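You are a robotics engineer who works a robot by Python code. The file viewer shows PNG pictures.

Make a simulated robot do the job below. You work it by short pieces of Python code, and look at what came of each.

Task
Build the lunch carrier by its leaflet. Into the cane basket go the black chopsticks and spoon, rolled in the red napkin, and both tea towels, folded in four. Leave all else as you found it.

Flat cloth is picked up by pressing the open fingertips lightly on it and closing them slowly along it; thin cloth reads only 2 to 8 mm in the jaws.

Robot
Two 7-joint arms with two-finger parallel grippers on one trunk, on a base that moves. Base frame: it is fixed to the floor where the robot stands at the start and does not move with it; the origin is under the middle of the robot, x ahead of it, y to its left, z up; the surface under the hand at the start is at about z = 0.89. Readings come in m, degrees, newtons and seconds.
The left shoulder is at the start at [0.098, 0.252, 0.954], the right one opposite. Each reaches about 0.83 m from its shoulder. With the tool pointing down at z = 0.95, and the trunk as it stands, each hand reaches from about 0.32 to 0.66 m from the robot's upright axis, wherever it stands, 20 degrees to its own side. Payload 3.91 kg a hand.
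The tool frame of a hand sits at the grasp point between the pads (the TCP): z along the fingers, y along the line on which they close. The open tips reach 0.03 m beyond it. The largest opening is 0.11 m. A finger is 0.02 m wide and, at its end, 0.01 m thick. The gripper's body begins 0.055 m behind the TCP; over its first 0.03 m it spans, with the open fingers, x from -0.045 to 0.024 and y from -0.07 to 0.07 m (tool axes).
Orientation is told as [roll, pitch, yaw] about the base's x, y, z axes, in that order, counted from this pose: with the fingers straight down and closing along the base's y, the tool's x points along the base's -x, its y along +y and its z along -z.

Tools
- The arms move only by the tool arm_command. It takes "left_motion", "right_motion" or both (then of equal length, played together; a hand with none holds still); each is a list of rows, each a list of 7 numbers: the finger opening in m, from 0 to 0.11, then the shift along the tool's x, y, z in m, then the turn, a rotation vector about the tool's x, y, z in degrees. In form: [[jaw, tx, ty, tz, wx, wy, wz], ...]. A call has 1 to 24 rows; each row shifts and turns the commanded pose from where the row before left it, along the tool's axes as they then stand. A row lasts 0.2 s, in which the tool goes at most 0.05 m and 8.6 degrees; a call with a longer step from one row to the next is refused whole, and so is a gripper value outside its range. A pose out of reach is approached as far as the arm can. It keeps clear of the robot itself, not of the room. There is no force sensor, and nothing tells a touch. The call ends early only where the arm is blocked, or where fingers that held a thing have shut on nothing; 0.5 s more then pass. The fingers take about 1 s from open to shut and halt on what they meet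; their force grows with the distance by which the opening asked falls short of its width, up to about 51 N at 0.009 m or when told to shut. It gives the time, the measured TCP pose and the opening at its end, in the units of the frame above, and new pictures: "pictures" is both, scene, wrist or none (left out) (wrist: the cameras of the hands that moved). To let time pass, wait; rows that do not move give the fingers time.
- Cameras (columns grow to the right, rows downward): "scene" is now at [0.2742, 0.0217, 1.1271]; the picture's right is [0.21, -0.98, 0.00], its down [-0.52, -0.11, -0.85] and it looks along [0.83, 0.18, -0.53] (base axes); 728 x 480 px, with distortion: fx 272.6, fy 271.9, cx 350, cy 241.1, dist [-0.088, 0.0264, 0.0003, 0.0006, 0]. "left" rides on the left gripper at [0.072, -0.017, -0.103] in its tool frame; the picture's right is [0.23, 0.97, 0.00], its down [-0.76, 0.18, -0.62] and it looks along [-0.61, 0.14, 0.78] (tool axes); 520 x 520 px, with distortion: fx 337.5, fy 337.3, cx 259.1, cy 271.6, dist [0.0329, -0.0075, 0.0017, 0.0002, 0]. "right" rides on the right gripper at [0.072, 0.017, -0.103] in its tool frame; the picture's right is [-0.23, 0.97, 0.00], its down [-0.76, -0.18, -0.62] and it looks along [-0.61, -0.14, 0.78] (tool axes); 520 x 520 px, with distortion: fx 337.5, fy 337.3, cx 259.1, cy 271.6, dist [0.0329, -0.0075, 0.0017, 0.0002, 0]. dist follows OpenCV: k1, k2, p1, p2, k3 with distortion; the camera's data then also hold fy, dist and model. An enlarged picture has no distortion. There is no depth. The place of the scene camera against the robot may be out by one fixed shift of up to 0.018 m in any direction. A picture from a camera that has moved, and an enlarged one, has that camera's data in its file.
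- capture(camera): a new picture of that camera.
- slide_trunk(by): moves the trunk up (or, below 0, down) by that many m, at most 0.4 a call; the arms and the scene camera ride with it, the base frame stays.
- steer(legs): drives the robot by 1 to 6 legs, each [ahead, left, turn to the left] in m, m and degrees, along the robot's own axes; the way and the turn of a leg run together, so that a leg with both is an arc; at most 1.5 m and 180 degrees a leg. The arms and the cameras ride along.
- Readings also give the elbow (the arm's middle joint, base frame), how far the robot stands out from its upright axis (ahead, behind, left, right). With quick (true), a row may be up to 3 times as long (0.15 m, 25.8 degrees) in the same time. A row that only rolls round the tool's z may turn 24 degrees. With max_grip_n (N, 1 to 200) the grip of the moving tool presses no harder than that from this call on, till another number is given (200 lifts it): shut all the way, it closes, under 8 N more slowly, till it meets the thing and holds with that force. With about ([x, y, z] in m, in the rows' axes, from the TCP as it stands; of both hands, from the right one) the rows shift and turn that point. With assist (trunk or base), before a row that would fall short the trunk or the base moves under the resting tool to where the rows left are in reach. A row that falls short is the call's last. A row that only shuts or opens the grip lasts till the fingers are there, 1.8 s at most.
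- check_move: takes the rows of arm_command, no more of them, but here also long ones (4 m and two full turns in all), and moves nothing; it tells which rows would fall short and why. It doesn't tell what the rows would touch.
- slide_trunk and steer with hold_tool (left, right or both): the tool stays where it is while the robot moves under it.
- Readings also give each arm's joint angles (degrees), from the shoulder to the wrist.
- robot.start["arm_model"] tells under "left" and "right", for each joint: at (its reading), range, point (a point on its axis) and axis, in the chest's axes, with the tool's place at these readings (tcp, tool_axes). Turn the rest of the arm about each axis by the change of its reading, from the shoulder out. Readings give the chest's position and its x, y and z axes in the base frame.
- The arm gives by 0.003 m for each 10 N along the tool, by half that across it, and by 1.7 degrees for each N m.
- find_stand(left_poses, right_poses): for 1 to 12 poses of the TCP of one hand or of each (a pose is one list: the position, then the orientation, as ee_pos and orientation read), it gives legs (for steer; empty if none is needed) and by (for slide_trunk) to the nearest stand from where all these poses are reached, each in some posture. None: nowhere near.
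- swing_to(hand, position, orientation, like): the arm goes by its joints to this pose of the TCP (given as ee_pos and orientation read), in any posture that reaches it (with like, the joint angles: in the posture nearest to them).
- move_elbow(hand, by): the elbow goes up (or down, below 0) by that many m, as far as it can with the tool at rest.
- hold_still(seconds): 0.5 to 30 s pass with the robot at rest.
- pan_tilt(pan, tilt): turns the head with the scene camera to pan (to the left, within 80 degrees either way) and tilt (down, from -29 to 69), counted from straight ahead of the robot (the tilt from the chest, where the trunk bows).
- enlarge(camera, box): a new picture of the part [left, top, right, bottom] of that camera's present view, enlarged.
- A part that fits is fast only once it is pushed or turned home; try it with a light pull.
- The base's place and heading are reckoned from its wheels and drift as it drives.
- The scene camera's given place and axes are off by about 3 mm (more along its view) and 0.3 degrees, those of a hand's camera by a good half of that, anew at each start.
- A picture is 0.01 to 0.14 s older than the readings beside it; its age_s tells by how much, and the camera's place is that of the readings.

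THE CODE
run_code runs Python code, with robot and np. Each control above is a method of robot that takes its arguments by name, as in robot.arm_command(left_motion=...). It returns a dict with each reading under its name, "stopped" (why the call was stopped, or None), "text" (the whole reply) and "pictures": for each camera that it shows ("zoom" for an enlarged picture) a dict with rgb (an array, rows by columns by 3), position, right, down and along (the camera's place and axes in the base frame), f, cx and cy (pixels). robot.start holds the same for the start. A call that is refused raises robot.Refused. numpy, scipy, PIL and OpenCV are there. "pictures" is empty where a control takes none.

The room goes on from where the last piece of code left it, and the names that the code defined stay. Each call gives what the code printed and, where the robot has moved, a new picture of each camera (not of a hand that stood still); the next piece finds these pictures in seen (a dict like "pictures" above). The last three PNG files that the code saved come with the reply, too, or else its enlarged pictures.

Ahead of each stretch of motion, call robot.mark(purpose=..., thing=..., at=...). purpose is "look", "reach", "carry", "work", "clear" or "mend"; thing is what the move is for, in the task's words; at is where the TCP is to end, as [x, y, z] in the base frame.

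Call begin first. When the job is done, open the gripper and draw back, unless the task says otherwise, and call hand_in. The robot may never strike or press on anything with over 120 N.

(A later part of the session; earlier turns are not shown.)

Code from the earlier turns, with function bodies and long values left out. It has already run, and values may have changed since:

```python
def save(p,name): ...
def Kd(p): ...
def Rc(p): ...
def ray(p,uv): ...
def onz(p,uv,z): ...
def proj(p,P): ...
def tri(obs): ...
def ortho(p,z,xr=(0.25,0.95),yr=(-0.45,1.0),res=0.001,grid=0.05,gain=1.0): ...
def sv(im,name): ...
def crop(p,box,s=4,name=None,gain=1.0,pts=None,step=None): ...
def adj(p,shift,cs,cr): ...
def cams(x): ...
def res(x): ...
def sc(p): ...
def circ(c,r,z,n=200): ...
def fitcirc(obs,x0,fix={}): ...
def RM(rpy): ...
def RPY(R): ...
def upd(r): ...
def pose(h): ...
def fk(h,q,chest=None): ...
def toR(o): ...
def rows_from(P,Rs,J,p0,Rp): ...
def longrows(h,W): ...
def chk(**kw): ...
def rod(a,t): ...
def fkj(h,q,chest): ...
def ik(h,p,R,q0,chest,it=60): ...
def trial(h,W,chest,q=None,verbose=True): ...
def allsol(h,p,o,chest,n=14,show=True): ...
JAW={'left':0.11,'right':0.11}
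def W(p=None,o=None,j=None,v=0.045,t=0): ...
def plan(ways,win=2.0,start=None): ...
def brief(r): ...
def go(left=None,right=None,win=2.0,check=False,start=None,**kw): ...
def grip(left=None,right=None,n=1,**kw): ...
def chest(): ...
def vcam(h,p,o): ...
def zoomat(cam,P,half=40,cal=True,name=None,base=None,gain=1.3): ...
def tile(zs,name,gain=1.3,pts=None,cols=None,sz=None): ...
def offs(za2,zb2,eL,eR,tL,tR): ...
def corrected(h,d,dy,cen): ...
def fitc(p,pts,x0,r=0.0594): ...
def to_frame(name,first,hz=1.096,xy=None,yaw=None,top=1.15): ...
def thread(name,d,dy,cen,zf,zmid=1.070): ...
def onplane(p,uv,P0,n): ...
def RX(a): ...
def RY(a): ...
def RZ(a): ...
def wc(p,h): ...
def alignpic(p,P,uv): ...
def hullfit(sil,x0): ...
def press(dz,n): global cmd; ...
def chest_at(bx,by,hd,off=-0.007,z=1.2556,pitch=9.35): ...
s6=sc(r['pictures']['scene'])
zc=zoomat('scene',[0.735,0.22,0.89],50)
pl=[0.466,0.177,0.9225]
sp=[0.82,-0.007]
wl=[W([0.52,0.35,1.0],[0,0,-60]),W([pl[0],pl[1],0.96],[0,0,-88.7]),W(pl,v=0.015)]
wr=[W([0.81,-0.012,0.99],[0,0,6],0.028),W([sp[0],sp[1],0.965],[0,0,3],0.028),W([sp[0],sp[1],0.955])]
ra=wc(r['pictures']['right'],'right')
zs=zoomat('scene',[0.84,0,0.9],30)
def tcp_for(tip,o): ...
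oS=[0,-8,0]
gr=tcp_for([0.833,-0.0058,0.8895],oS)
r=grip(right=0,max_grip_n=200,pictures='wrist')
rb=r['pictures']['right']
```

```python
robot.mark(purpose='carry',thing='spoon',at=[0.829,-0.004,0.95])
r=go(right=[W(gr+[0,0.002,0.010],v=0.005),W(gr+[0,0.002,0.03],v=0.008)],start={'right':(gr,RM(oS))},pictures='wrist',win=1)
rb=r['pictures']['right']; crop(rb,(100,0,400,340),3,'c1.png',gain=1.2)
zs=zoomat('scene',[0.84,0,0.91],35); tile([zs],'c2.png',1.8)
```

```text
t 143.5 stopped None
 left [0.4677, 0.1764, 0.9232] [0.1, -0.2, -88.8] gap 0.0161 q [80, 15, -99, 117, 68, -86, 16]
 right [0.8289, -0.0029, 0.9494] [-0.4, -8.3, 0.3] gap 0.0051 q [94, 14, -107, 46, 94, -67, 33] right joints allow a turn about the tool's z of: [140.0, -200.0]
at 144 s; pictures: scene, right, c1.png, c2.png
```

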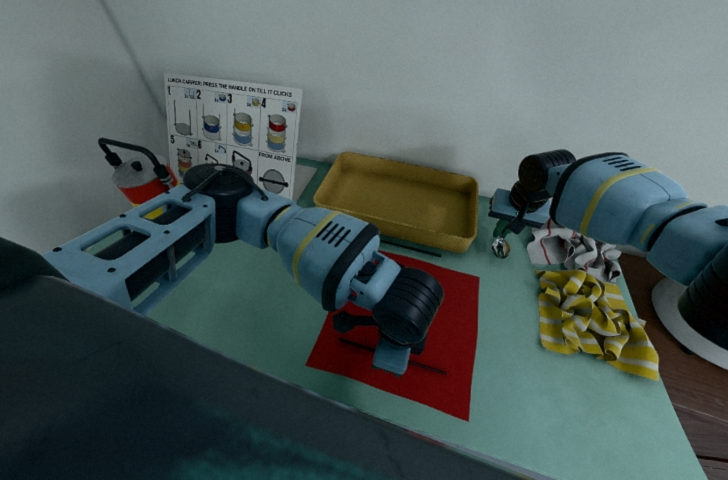

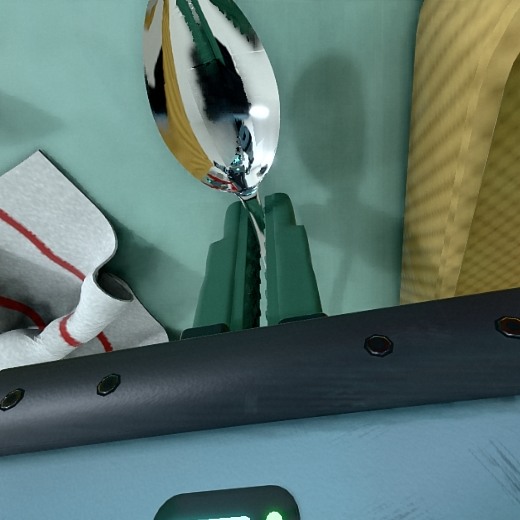

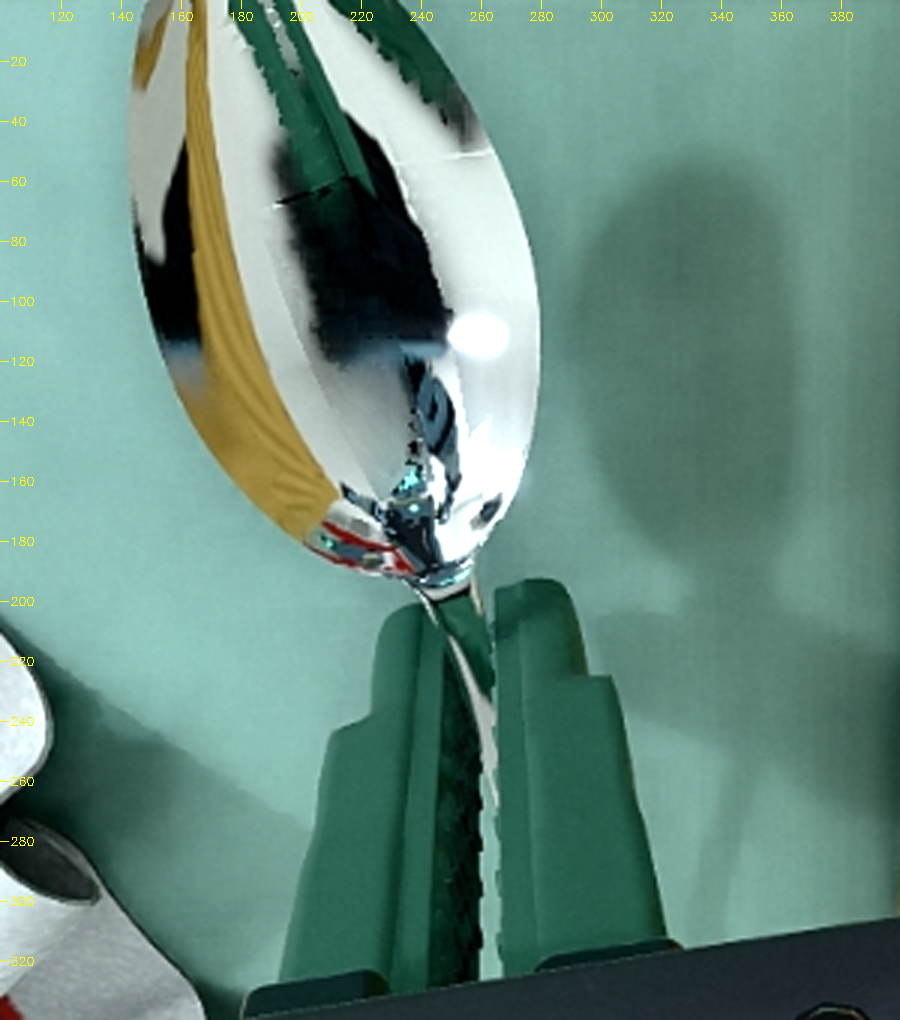

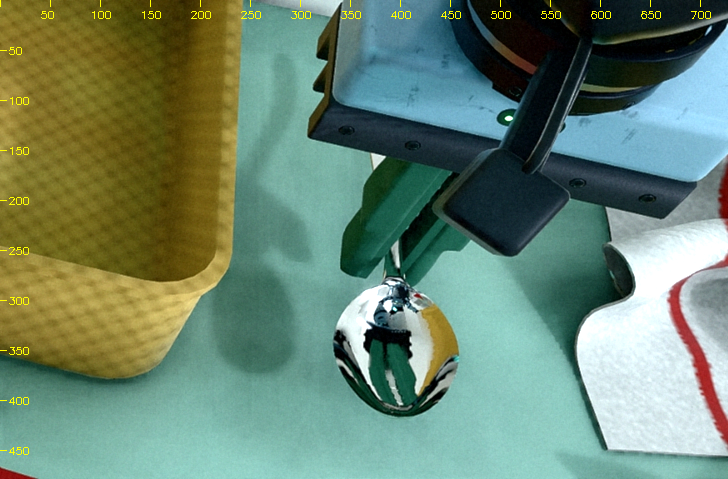

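```python
oC=RY(-10)@RM([0,0,-87.8]); tipC=np.array([0.729,0.222,0.89]); gl=tcp_for(tipC,oC)
p,R=pose('left')
wl=[W([p[0],p[1],0.965],None,0.018,v=0.03),W(gl+[-0.03,0,0.08],oC,0.022),W(gl+[-0.008,0,0.05],v=0.025)]
robot.mark(purpose='reach',thing='black chopstick',at=list(gl))
r=go(left=wl,pictures='both'); la=wc(r['pictures']['left'],'left'); s7=sc(r['pictures']['scene'])
crop(la,(130,0,520,340),3,'c1.png',gain=1.4)
sv(ortho(s7,0.893,xr=(0.33,0.8),yr=(-0.05,0.45),res=0.0005,gain=1.8),'o1.png')
```

```text
t 146.6 stopped None
 left [0.7139, 0.2218, 0.9683] [9.7, -0.2, -88.0] gap 0.0221 q [89, 16, -93, 81, 72, -80, -21]
 right [0.8289, -0.0034, 0.949] [-0.4, -8.2, 0.3] gap 0.0051 q [94, 14, -107, 46, 94, -67, 33] left joints allow a turn about the tool's z of: [150.0, -230.0]
at 147 s; pictures: scene, left, c1.png, o1.png
```

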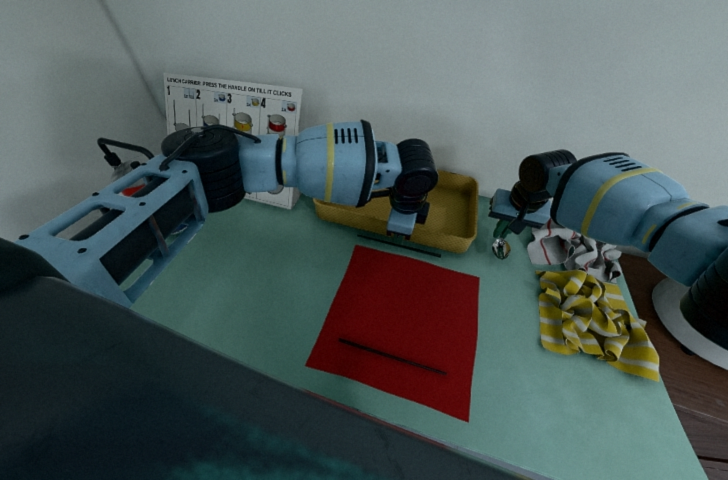

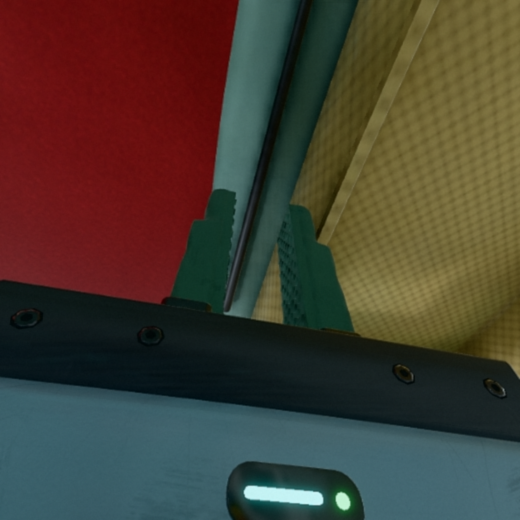

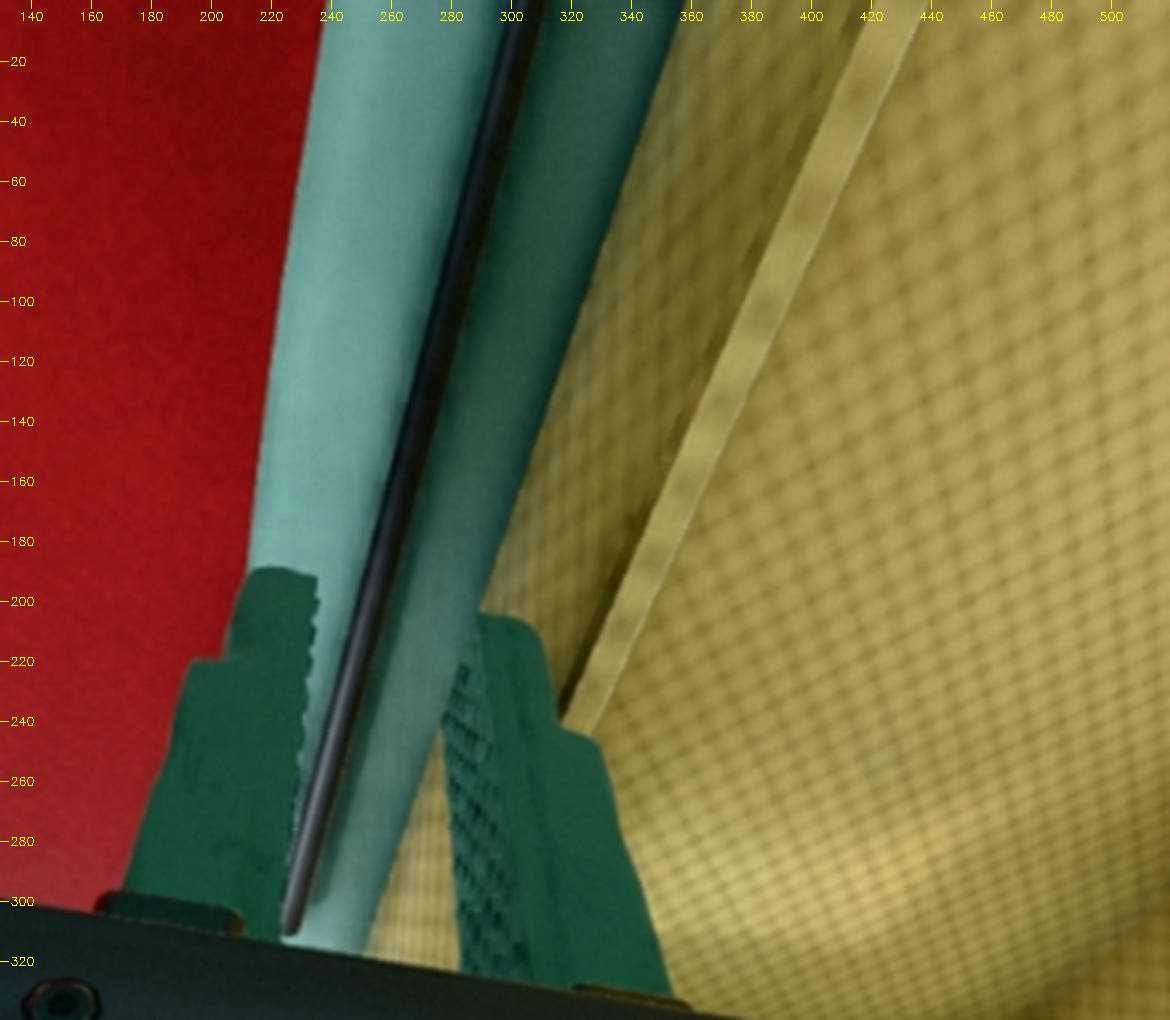

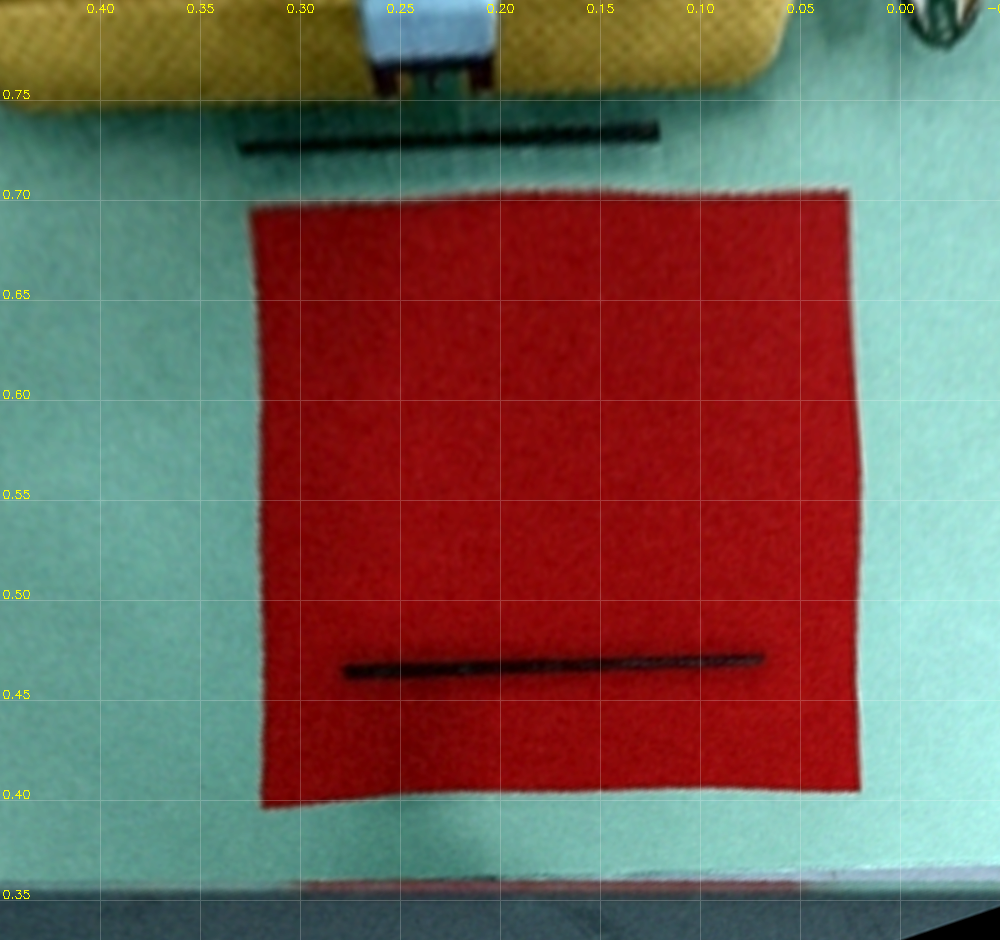

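```python
a,b,c=onz(la,(305,0),0.893),onz(la,(265,150),0.893),onz(la,(226,310),0.894); print(a,b,c,np.degrees(np.arctan2(*(c-a)[[1,0]])))
print('wall foot',onz(la,(355,0),0.895),onz(la,(292,195),0.895),onz(la,(251,315),0.895))
print('napkin edge',onz(la,(237,0),0.891),onz(la,(212,185),0.891))
for zz in (0.94,0.95,0.96): print(zz,onz(la,(420,0),zz),onz(la,(320,235),zz),onz(zc,(400,150),zz))
```

```text
[0.7262 0.2988 0.893 ] [0.7268 0.2358 0.893 ] [0.7308 0.1139 0.894 ] -88.56329987664776
wall foot [0.7463 0.3041 0.895 ] [0.7493 0.2143 0.895 ] [0.7509 0.1112 0.895 ]
napkin edge [0.6992 0.2915 0.891 ] [0.7033 0.2101 0.891 ]
0.94 [0.7491 0.3068 0.94  ] [0.7514 0.2173 0.94  ] [0.7606 0.2131 0.94  ]
0.95 [0.7435 0.3058 0.95  ] [0.7456 0.2233 0.95  ] [0.7514 0.2128 0.95  ]
0.96 [0.7379 0.3048 0.96  ] [0.7398 0.2293 0.96  ] [0.7421 0.2126 0.96  ]
at 147 s; pictures: none, as the robot has not moved
```

```python
oC=RY(-7)@RM([0,0,-88.5]); gl=tcp_for([0.726,0.222,0.8905],oC)
robot.mark(purpose='reach',thing='black chopstick',at=list(gl))
r=go(left=[W(gl+[-0.002,0,0.014],oC,0.018,v=0.018),W(gl,v=0.007)],win=1); print(gl)
r=grip(left=0,pictures='wrist',max_grip_n=30)
```

```text
t 148.0 stopped None
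 left [0.7224, 0.2223, 0.9221] [7.4, -0.3, -88.1] gap 0.0191 q [85, 14, -93, 73, 72, -76, -26]
 right [0.8285, -0.0034, 0.9491] [-0.4, -8.2, 0.3] gap 0.0051 q [94, 14, -107, 46, 94, -67, 33] left joints allow a turn about the tool's z of: [140.0, -230.0]
[0.7223 0.222  0.9203]
t 149.0 stopped None
 left [0.7224, 0.2221, 0.9215] [7.1, -0.2, -88.2] gap 0.006 q [84, 13, -93, 73, 72, -76, -26]
 right [0.8287, -0.0031, 0.9491] [-0.4, -8.2, 0.3] gap 0.0051 q [94, 14, -107, 46, 94, -67, 33] left joints allow a turn about the tool's z of: [140.0, -230.0]
at 149 s; pictures: scene, left
```

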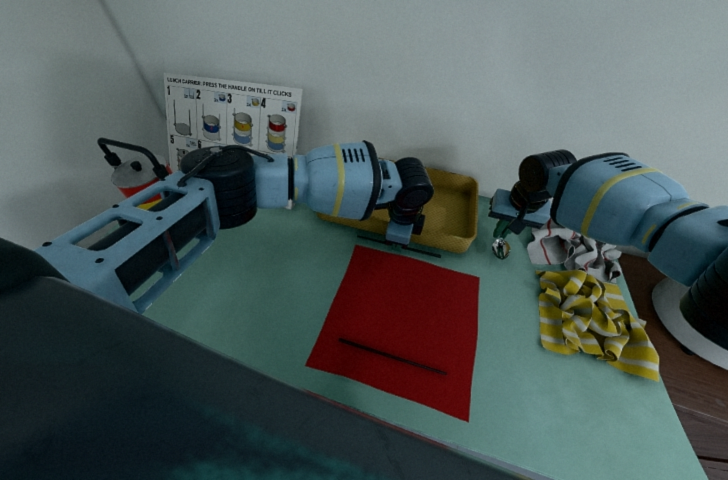

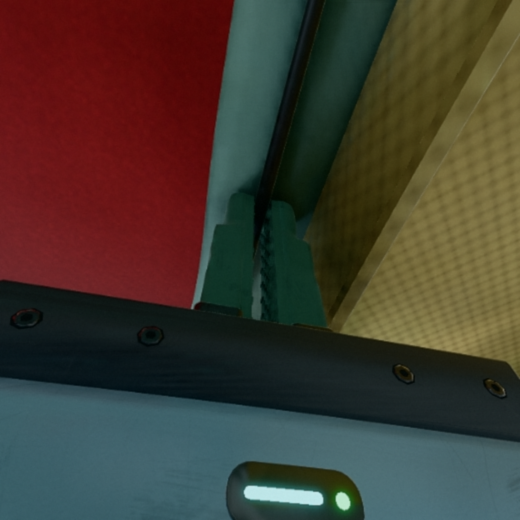

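```python
pl=[0.490,0.169,0.9228]
wl=[W(gl+[-0.012,0,0.035],v=0.02),W([0.6,0.19,0.975]),W([pl[0],pl[1],0.955],[0,0,-88.5],v=0.04),W(pl,v=0.013)]
robot.mark(purpose='carry',thing='black chopstick',at=pl)
r=go(left=wl,pictures='wrist'); save(r['pictures']['left'],'c1.png')
if not r['stopped']:
    robot.mark(purpose='clear',thing='black chopstick',at=[0.44,0.36,1.02])
    r=grip(left=0.014)
    r=go(left=[W([pl[0],pl[1],0.97],v=0.025),W([0.46,0.38,1.04],None,0.035)])
p,R=pose('right'); rb=wc(robot.capture(camera='right')['pictures']['right'],'right')
for uv,dz in (((208,85),0.0),((248,195),0.0)):
    P=onz(rb,uv,p[2]-0.022); print(P-p)
```

```text
t 151.7 stopped None
 left [0.4897, 0.1697, 0.9218] [0.2, -0.2, -88.4] gap 0.006 q [81, 14, -99, 113, 69, -85, 13]
 right [0.829, -0.0033, 0.9491] [-0.4, -8.2, 0.3] gap 0.0051 q [94, 14, -107, 46, 94, -67, 33] left joints allow a turn about the tool's z of: [190.0, -180.0]
t 152.3 stopped None
 left [0.4896, 0.1699, 0.9217] [0.2, -0.2, -88.4] gap 0.0139 q [81, 14, -99, 113, 69, -85, 13]
 right [0.8289, -0.0031, 0.949] [-0.4, -8.2, 0.3] gap 0.0051 q [94, 14, -107, 46, 94, -67, 33] left joints allow a turn about the tool's z of: [190.0, -180.0]
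t 154.6 stopped None
 left [0.4613, 0.3791, 1.0407] [0.3, 0.2, -88.7] gap 0.0338 q [92, 56, -88, 144, 84, -91, -1]
 right [0.829, -0.0034, 0.9487] [-0.4, -8.2, 0.3] gap 0.0051 q [94, 14, -107, 46, 94, -67, 33] left joints allow a turn about the tool's z of: [170.0, -170.0]
[-0.0533 -0.0066 -0.022 ]
[-0.0118 -0.0044 -0.022 ]
at 155 s; pictures: scene, left, c1.png
```

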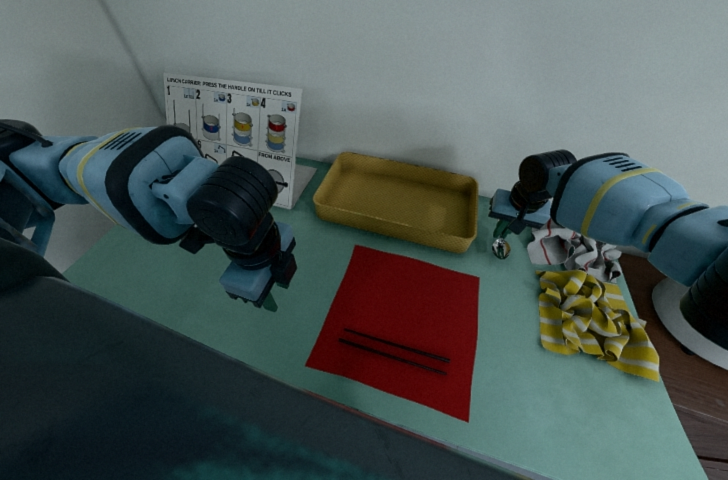

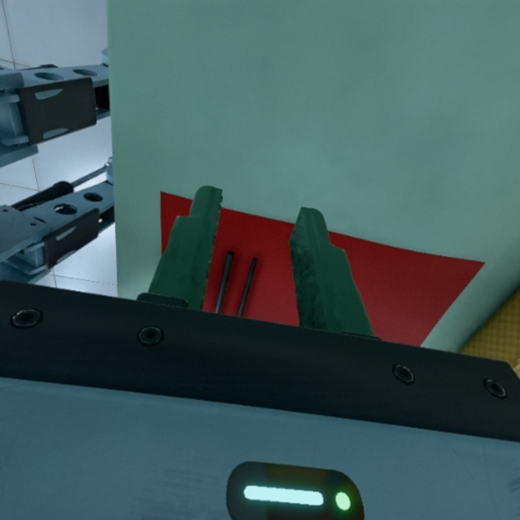

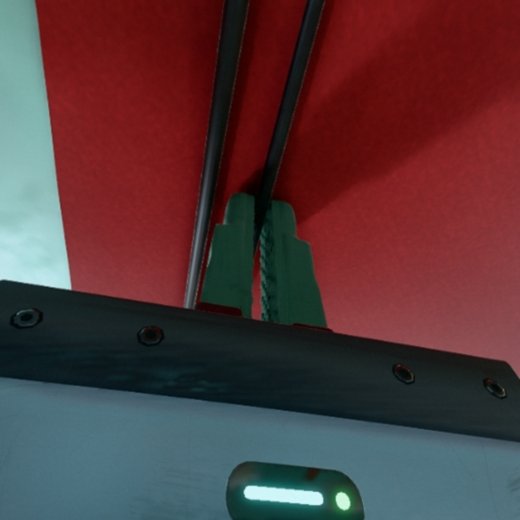

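```python
oP=[0,-8,88.5]; pr=[0.476,0.157,0.937]
wr=[W([0.80,-0.02,0.975],[0,-8,5],v=0.02),W([0.66,0.0,0.975],[0,-8,45],v=0.03),W([pr[0],pr[1],0.965],oP,v=0.03),W(pr,v=0.012)]
go(right=wr,check=True)
robot.mark(purpose='carry',thing='spoon',at=pr)
r=go(right=wr,pictures='both',win=2.5); rb=r['pictures']['right']
zl=zoomat('left',[0.478,0.17,0.9],70); zs=zoomat('scene',[0.478,0.17,0.9],60); tile([zs,zl],'c1.png',1.8)
```

```text
20 rows; every row is in reach
t 159.1 stopped None
 left [0.4613, 0.379, 1.0406] [0.3, 0.3, -88.7] gap 0.0338 q [92, 56, -88, 143, 84, -91, -1]
 right [0.476, 0.1572, 0.939] [0.4, -8.1, 88.5] gap 0.0051 q [97, 18, -113, 121, 74, -64, 19] right joints allow a turn about the tool's z of: [180.0, -200.0]
at 159 s; pictures: scene, right, c1.png
```

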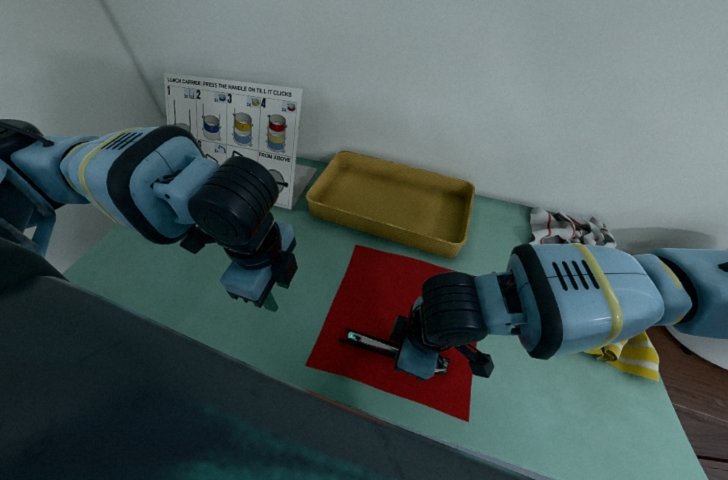

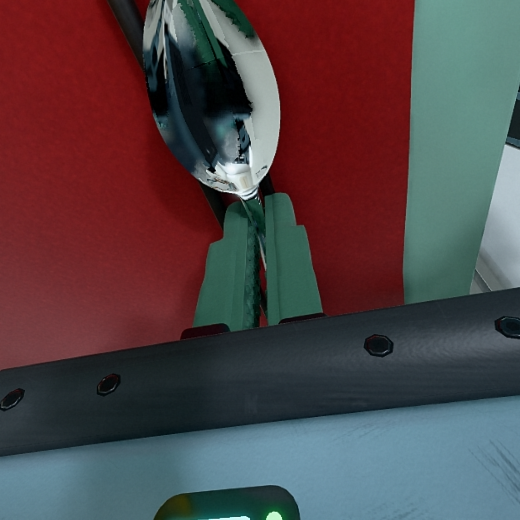

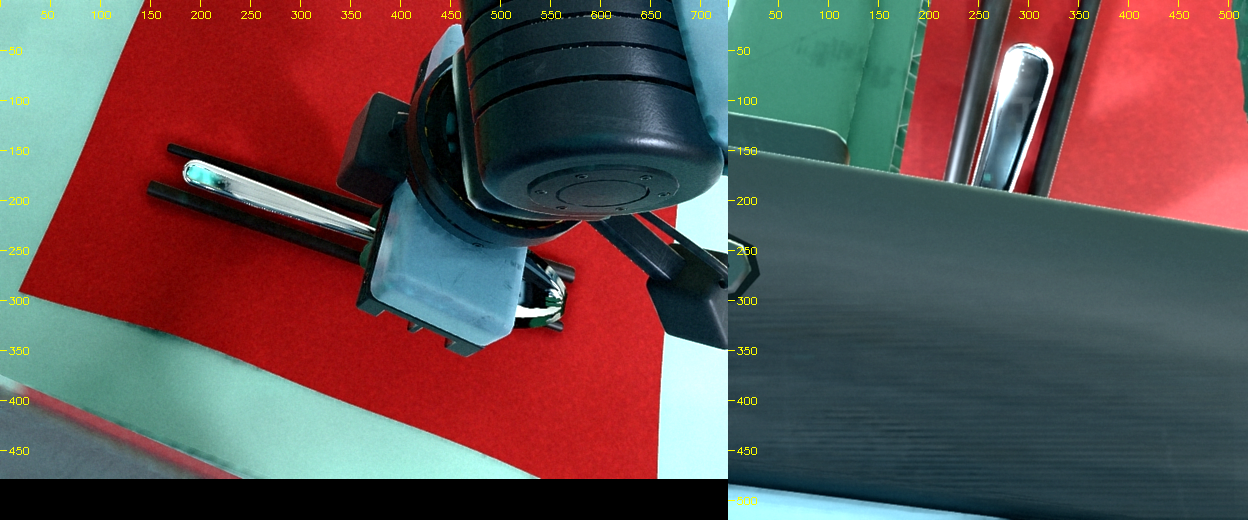

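```python
s8=sc(seen['scene'])
sv(np.vstack([ortho(s6,0.953,xr=(0.68,1.02),yr=(-0.05,0.6),gain=1.5),ortho(s8,0.953,xr=(0.68,1.02),yr=(-0.05,0.6),gain=1.5)]),'o1.png')
r=go(right=[W([0.4755,0.157,0.9325],v=0.005)],win=1)
robot.mark(purpose='clear',thing='spoon',at=[0.476,0.157,0.98])
r=grip(right=0.014,pictures='wrist'); save(r['pictures']['right'],'c1.png')
```

```text
t 159.9 stopped None
 left [0.4613, 0.379, 1.0405] [0.2, 0.3, -88.7] gap 0.0338 q [92, 56, -88, 143, 84, -91, -1]
 right [0.4764, 0.1574, 0.932] [0.4, -8.0, 88.5] gap 0.0051 q [96, 17, -113, 121, 73, -63, 19] right joints allow a turn about the tool's z of: [180.0, -200.0]
t 160.6 stopped None
 left [0.4613, 0.379, 1.0405] [0.2, 0.3, -88.7] gap 0.0338 q [92, 56, -88, 143, 84, -91, -1]
 right [0.476, 0.1574, 0.9323] [0.4, -8.1, 88.5] gap 0.0143 q [96, 17, -113, 121, 73, -63, 19] right joints allow a turn about the tool's z of: [180.0, -200.0]
at 161 s; pictures: scene, right, o1.png, c1.png
```

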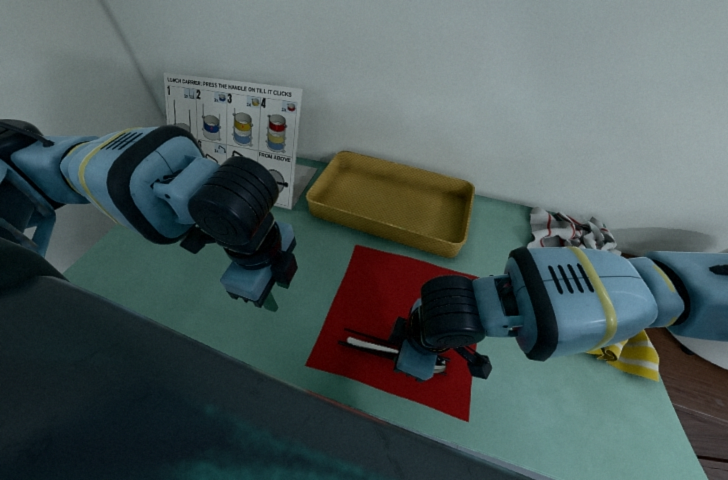

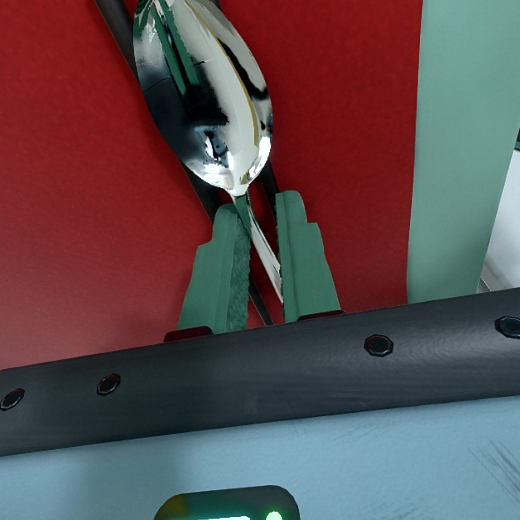

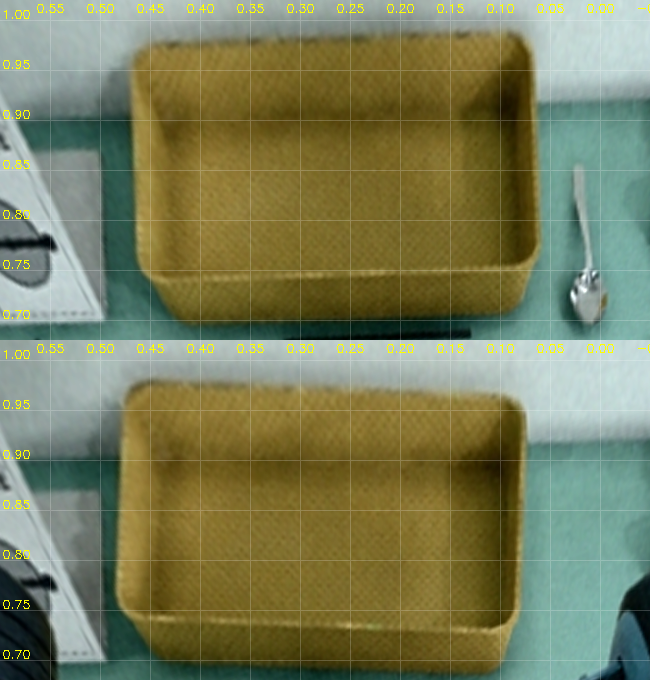

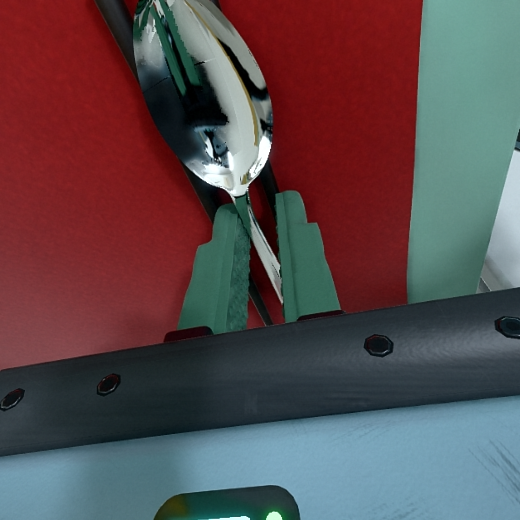

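```python
wl=[W([0.48,0.35,1.03],None,0.03),W([0.528,0.271,0.985],[0,0,-88.7],0.026)]
wr=[W([0.476,0.155,0.98],None,0.014,v=0.025),W([0.53,0.071,0.985],[0,0,91.3],0.026)]
robot.mark(purpose='reach',thing='red napkin',at=[0.418,0.271,0.985])
r=go(left=wl,right=wr)
r=upd(robot.steer(legs=[[-0.11,0,0]])); brief(r); print(r['robot x, y, heading'])
r=upd(robot.pan_tilt(pan=0,tilt=52)); s9=sc(r['pictures']['scene'])
la=wc(robot.capture(camera='left')['pictures']['left'],'left'); ra=wc(robot.capture(camera='right')['pictures']['right'],'right')
kw=dict(xr=(0.34,0.58),yr=(-0.02,0.36),res=0.0005,grid=0.02,gain=1.4)
sv(np.hstack([ortho(la,0.891,**kw),ortho(ra,0.893,**kw)]),'o1.png')
```

```text
t 162.7 stopped None
 left [0.5281, 0.2714, 0.9858] [0.1, -0.3, -88.7] gap 0.0258 q [88, 33, -92, 122, 77, -88, 1]
 right [0.5292, 0.0707, 0.985] [-0.2, -0.1, 91.3] gap 0.025 q [106, 29, -113, 122, 85, -70, 1] left joints allow a turn about the tool's z of: [170.0, -180.0] right joints allow a turn about the tool's z of: [170.0, -170.0]
t 164.5 stopped None
 left [0.4185, 0.2707, 0.9855] [0.1, -0.2, -88.8] gap 0.0258 q [88, 33, -92, 122, 77, -88, 1]
 right [0.4191, 0.0698, 0.9849] [-0.2, -0.2, 91.2] gap 0.025 q [106, 29, -113, 122, 85, -70, 1]
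[0.0872, 0.1736, -0.4]
at 166 s; pictures: scene, right, left, o1.png
```

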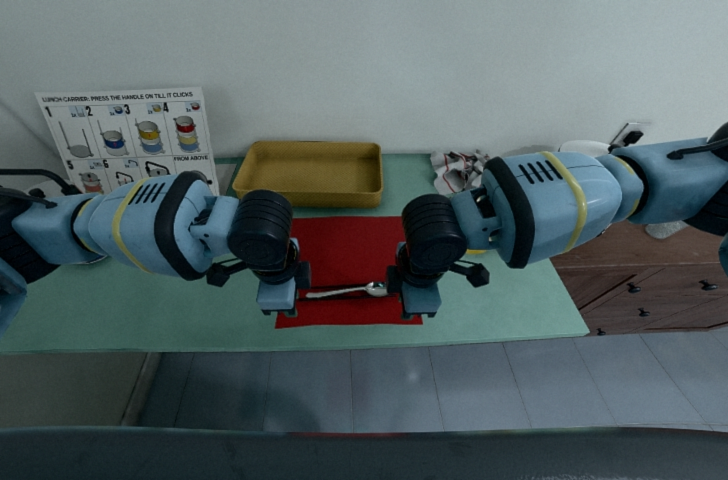

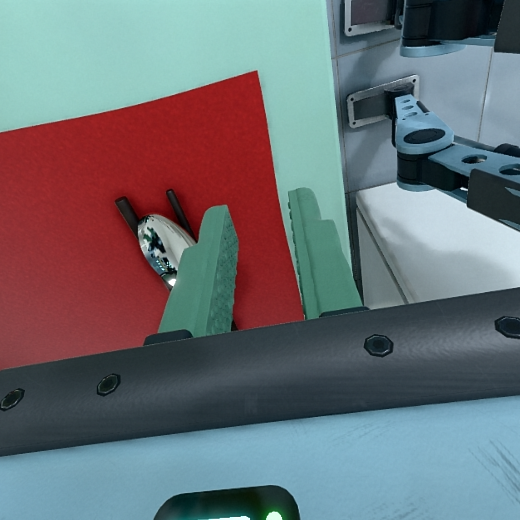

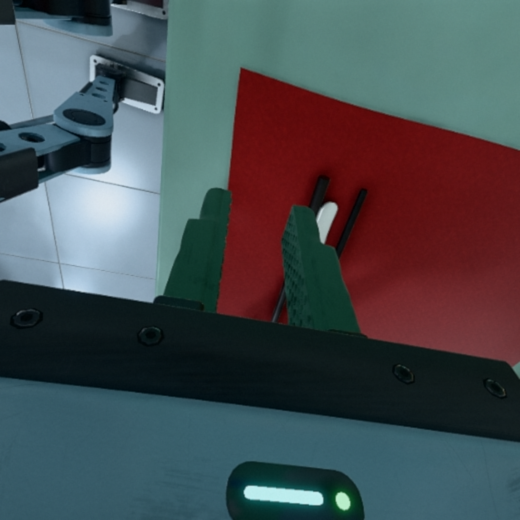

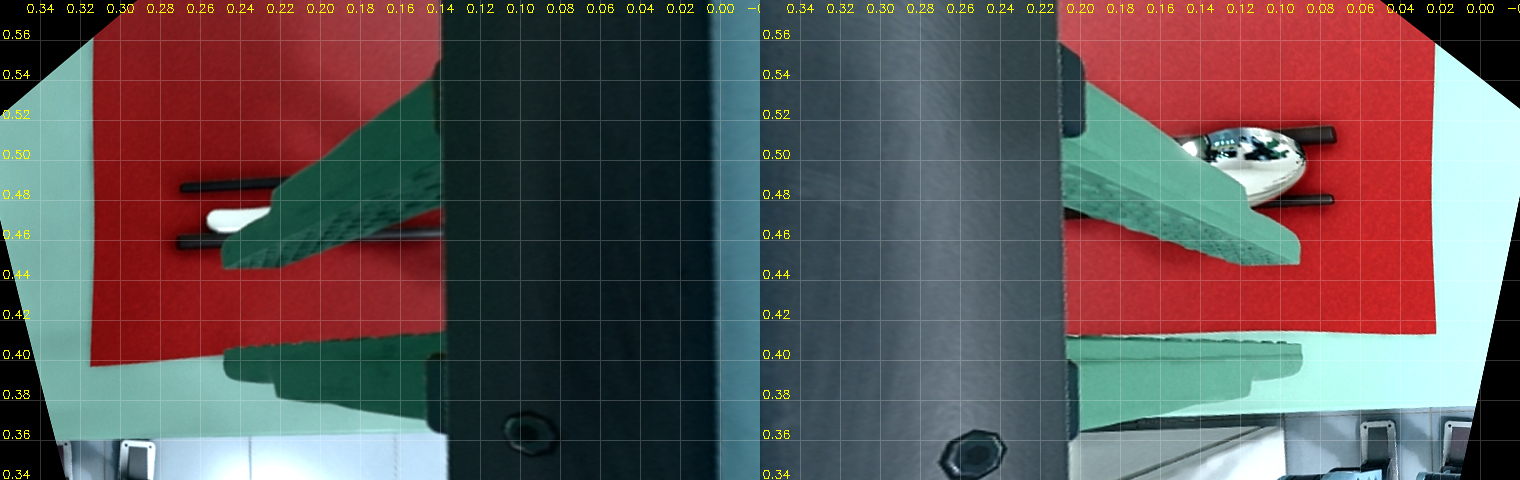

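```python
CMD={}
_go=go
def go(left=None,right=None,win=2.0,check=False,cmd=False,start=None,**kw):
    ways={h:w for h,w in (('left',left),('right',right)) if w}
    if cmd: start={h:CMD[h] for h in ways}
    if check: return _go(left,right,win,True,start)
    rows,path=plan(ways,win,start)
    r=_go(left,right,win,False,start,**kw)
    bad=r['stopped'] or 'out of reach' in r['text']
    for h in ways:
        CMD[h]=pose(h) if bad else (path[h][0][-1],path[h][1][-1])
        print('  lag',h,(pose(h)[0]-CMD[h][0]).round(4))
    return r
oL=[0,0,-88.5]; oR=[0,0,91]
pl=np.array([0.417,0.266,0.9185]); pr=np.array([0.431,0.070,0.921])
robot.mark(purpose='reach',thing='red napkin',at=list(pl))
r=go(left=[W(pl+[0,0,0.012],oL,0.027,v=0.025),W(pl,v=0.006)],right=[W(pr+[0,0,0.012],oR,0.027,v=0.025),W(pr,v=0.006)],win=1,pictures='wrist')
```

```text
t 167.1 stopped None
 left [0.4169, 0.2663, 0.9207] [0.1, -0.2, -88.3] gap 0.0258 q [81, 31, -97, 117, 69, -83, 0]
 right [0.4311, 0.0702, 0.9251] [-0.5, -0.3, 91.2] gap 0.025 q [99, 27, -116, 116, 78, -66, -1] left joints allow a turn about the tool's z of: [180.0, -190.0] right joints allow a turn about the tool's z of: [180.0, -170.0]
  lag left [-0.0001  0.0003  0.0022]
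  lag right [0.0001 0.0002 0.0041]
at 167 s; pictures: scene, right, left
```

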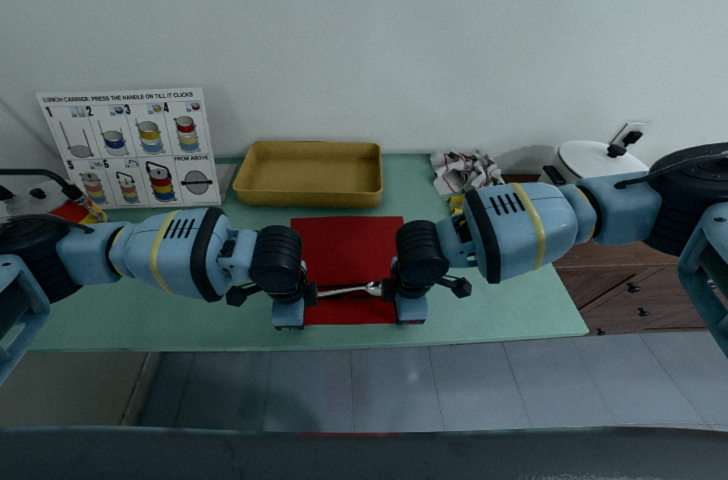

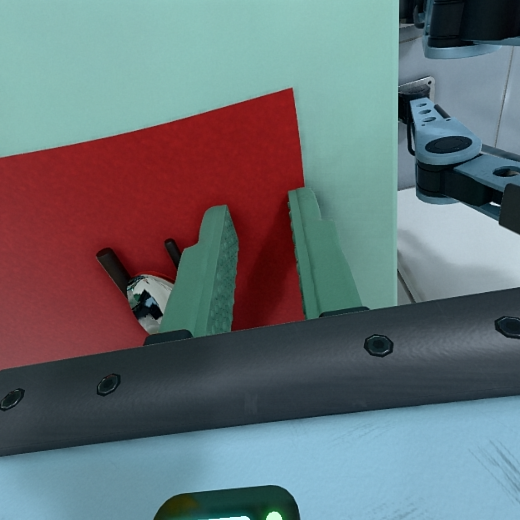

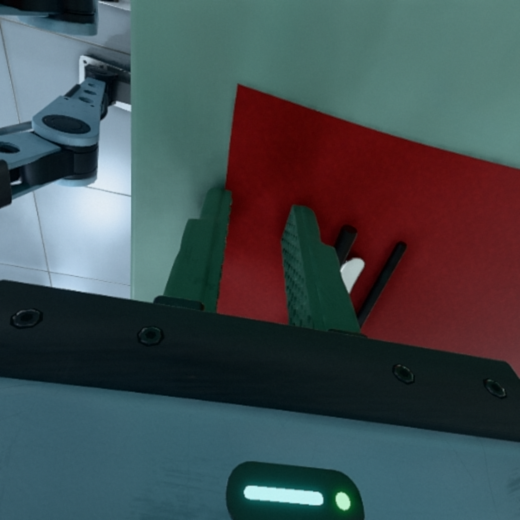

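```python
def pinch(spec,j0,steps=(0.020,0.014),force=200):
    # spec: hand -> (world shift of the TCP over the whole closing, dz at the first row)
    js=[j0]+list(steps)+[0.0]; M={}
    for h,(sh,dz) in spec.items():
        p,R=CMD[h]; sh=np.array(sh,float); rows=[]
        for k in range(1,len(js)):
            d=sh*(js[k-1]-js[k])/j0+(np.array([0,0,dz]) if k==1 else 0)
            rows.append([js[k]]+list(map(float,R.T@d))+[0,0,0])
        rows.append([0.0]+[0]*6); rows.append([0.0]+[0]*6)
        M[h+'_motion']=rows; CMD[h]=(p+sh+[0,0,dz],R); JAW[h]=0.0
    r=upd(robot.arm_command(**M,max_grip_n=force,pictures='wrist')); brief(r)
    for h in spec: print('  lag',h,(pose(h)[0]-CMD[h][0]).round(4))
    return r
robot.mark(purpose='work',thing='red napkin',at=[0.428,0.266,0.92])
r=pinch({'left':([0.011,0,0],0),'right':([0.011,0,0],0.0015)},0.026)
```

```text
t 168.2 stopped None
 left [0.4269, 0.2655, 0.9208] [0.0, -0.2, -88.5] gap 0.0 q [81, 31, -96, 115, 70, -83, -2]
 right [0.4404, 0.0703, 0.9252] [0.0, -0.3, 91.0] gap 0.0 q [99, 27, -115, 113, 79, -67, -3] left joints allow a turn about the tool's z of: [170.0, -190.0] right joints allow a turn about the tool's z of: [180.0, -170.0]
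  lag left [-0.0011 -0.0005  0.0023]
  lag right [-0.0016  0.0003  0.0027]
at 168 s; pictures: scene, right, left
```

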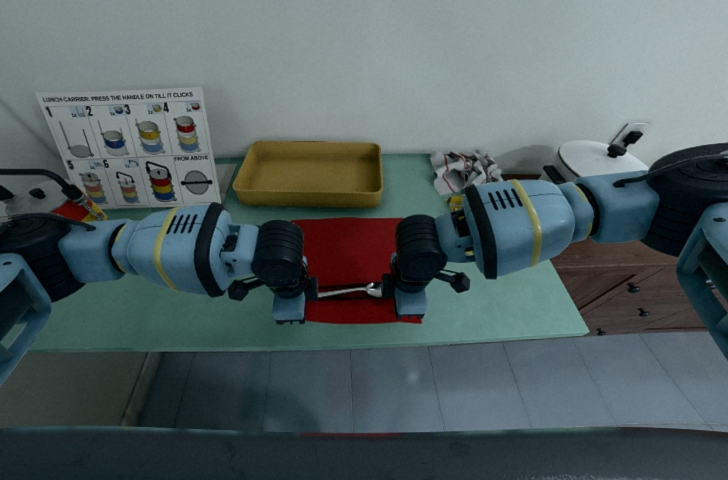

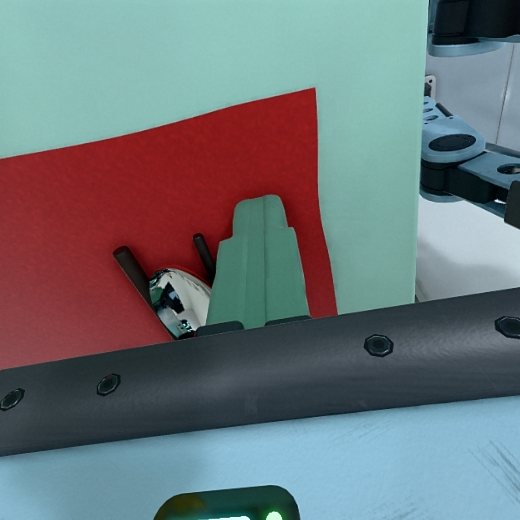

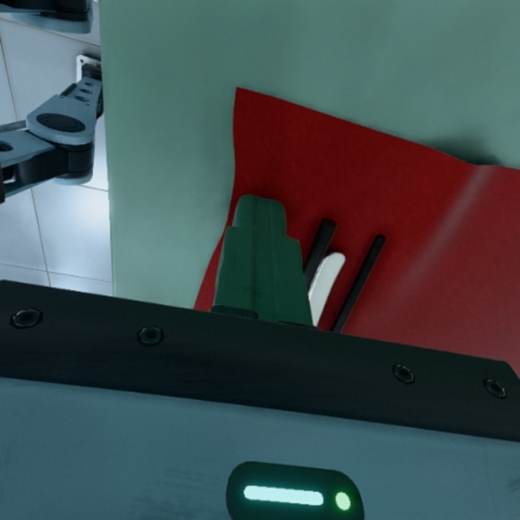

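```python
pl=np.array([0.652,0.288,0.975]); pr=np.array([0.668,0.055,0.975])
wl=[W([0.428,0.266,0.965],None,0.0,v=0.025),W(pl,oL,0.062)]
wr=[W([0.442,0.070,0.965],None,0.0,v=0.025),W(pr,oR,0.062)]
go(left=wl,right=wr,check=True,cmd=True)
robot.mark(purpose='mend',thing='red napkin',at=list(pl))
r=go(left=wl,right=wr,cmd=True,pictures='both')
la=wc(r['pictures']['left'],'left'); ra=wc(r['pictures']['right'],'right'); s9=sc(r['pictures']['scene'])
kw=dict(xr=(0.56,0.78),yr=(-0.02,0.36),res=0.0005,grid=0.02,gain=1.4)
sv(np.hstack([ortho(la,0.890,**kw),ortho(ra,0.894,**kw)]),'o1.png')
```

```text
9 rows; every row is in reach
t 170.5 stopped None
 left [0.6521, 0.2875, 0.9762] [-0.2, -0.1, -88.6] gap 0.0622 q [90, 16, -90, 62, 83, -84, -42]
 right [0.6677, 0.0548, 0.9757] [0.0, -0.1, 91.0] gap 0.0619 q [98, 12, -107, 55, 99, -75, -49] left joints allow a turn about the tool's z of: [130.0, -210.0] right joints allow a turn about the tool's z of: [220.0, -120.0]
  lag left [ 0.0001 -0.0005  0.0012]
  lag right [-0.0003 -0.0002  0.0007]
at 170 s; pictures: scene, right, left, o1.png
```

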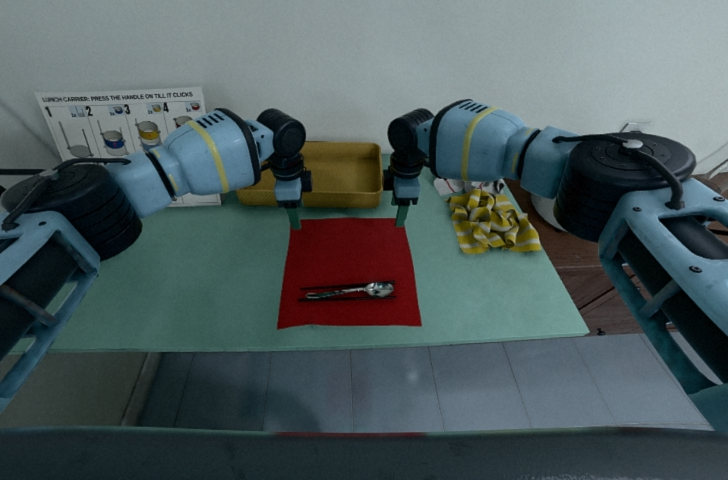

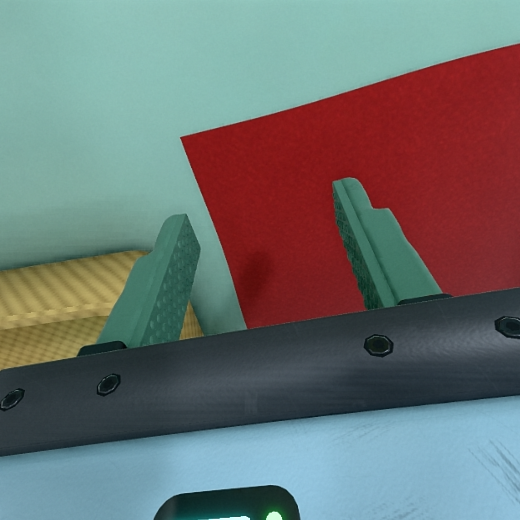

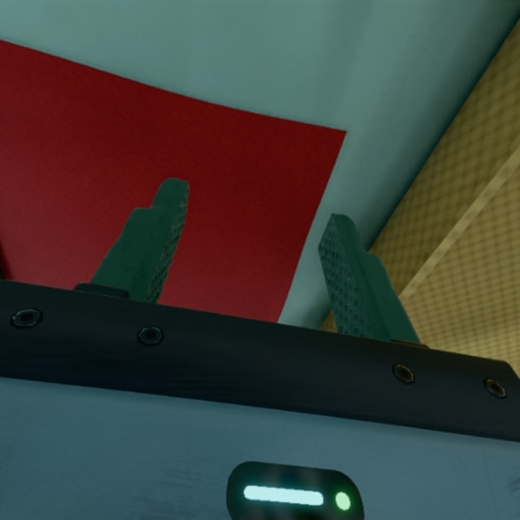

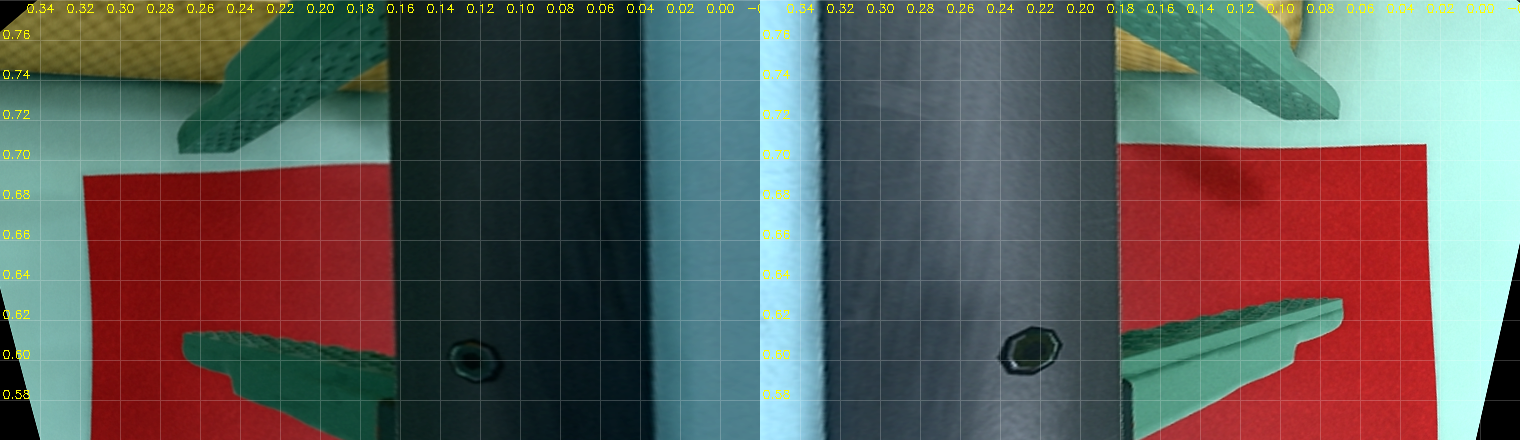

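```python
pl=np.array([0.651,0.292,0.9183]); pr=np.array([0.665,0.053,0.9222])
robot.mark(purpose='reach',thing='red napkin',at=list(pl))
r=go(left=[W(pl+[0,0,0.012],oL,v=0.025),W(pl,v=0.006)],right=[W(pr+[0,0,0.012],oR,v=0.025),W(pr,v=0.006)],win=1)
def dz_for(h,want=0.0022):
    lag=pose(h)[0][2]-CMD[h][0][2]
    return lag-want if lag>0.0009 else -0.003
robot.mark(purpose='work',thing='red napkin',at=list(pl))
r=pinch({h:([0,0,0],dz_for(h)) for h in ('left','right')},0.062,steps=(0.057,0.052,0.047,0.042,0.037,0.032,0.027,0.021,0.014))
```

```text
t 171.7 stopped None
 left [0.6507, 0.292, 0.9215] [0.3, 0.0, -88.6] gap 0.0622 q [84, 16, -90, 59, 80, -79, -44]
 right [0.6656, 0.0529, 0.9258] [-0.4, -0.1, 90.8] gap 0.0618 q [92, 11, -107, 52, 96, -71, -50] left joints allow a turn about the tool's z of: [120.0, -220.0] right joints allow a turn about the tool's z of: [220.0, -120.0]
  lag left [-0.0003  0.      0.0032]
  lag right [ 0.0006 -0.0001  0.0036]
t 184.9 stopped None
 left [0.6507, 0.2915, 0.9216] [0.4, -0.1, -88.4] gap 0.0021 q [84, 16, -90, 59, 80, -79, -44]
 right [0.6656, 0.0538, 0.928] [-0.2, -0.2, 90.9] gap 0.0066 q [92, 11, -106, 52, 96, -72, -50] left joints allow a turn about the tool's z of: [120.0, -220.0] right joints allow a turn about the tool's z of: [220.0, -120.0]
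  lag left [-0.0003 -0.0005  0.0023]
  lag right [0.0006 0.0008 0.0044]
at 185 s; pictures: scene, right, left
```

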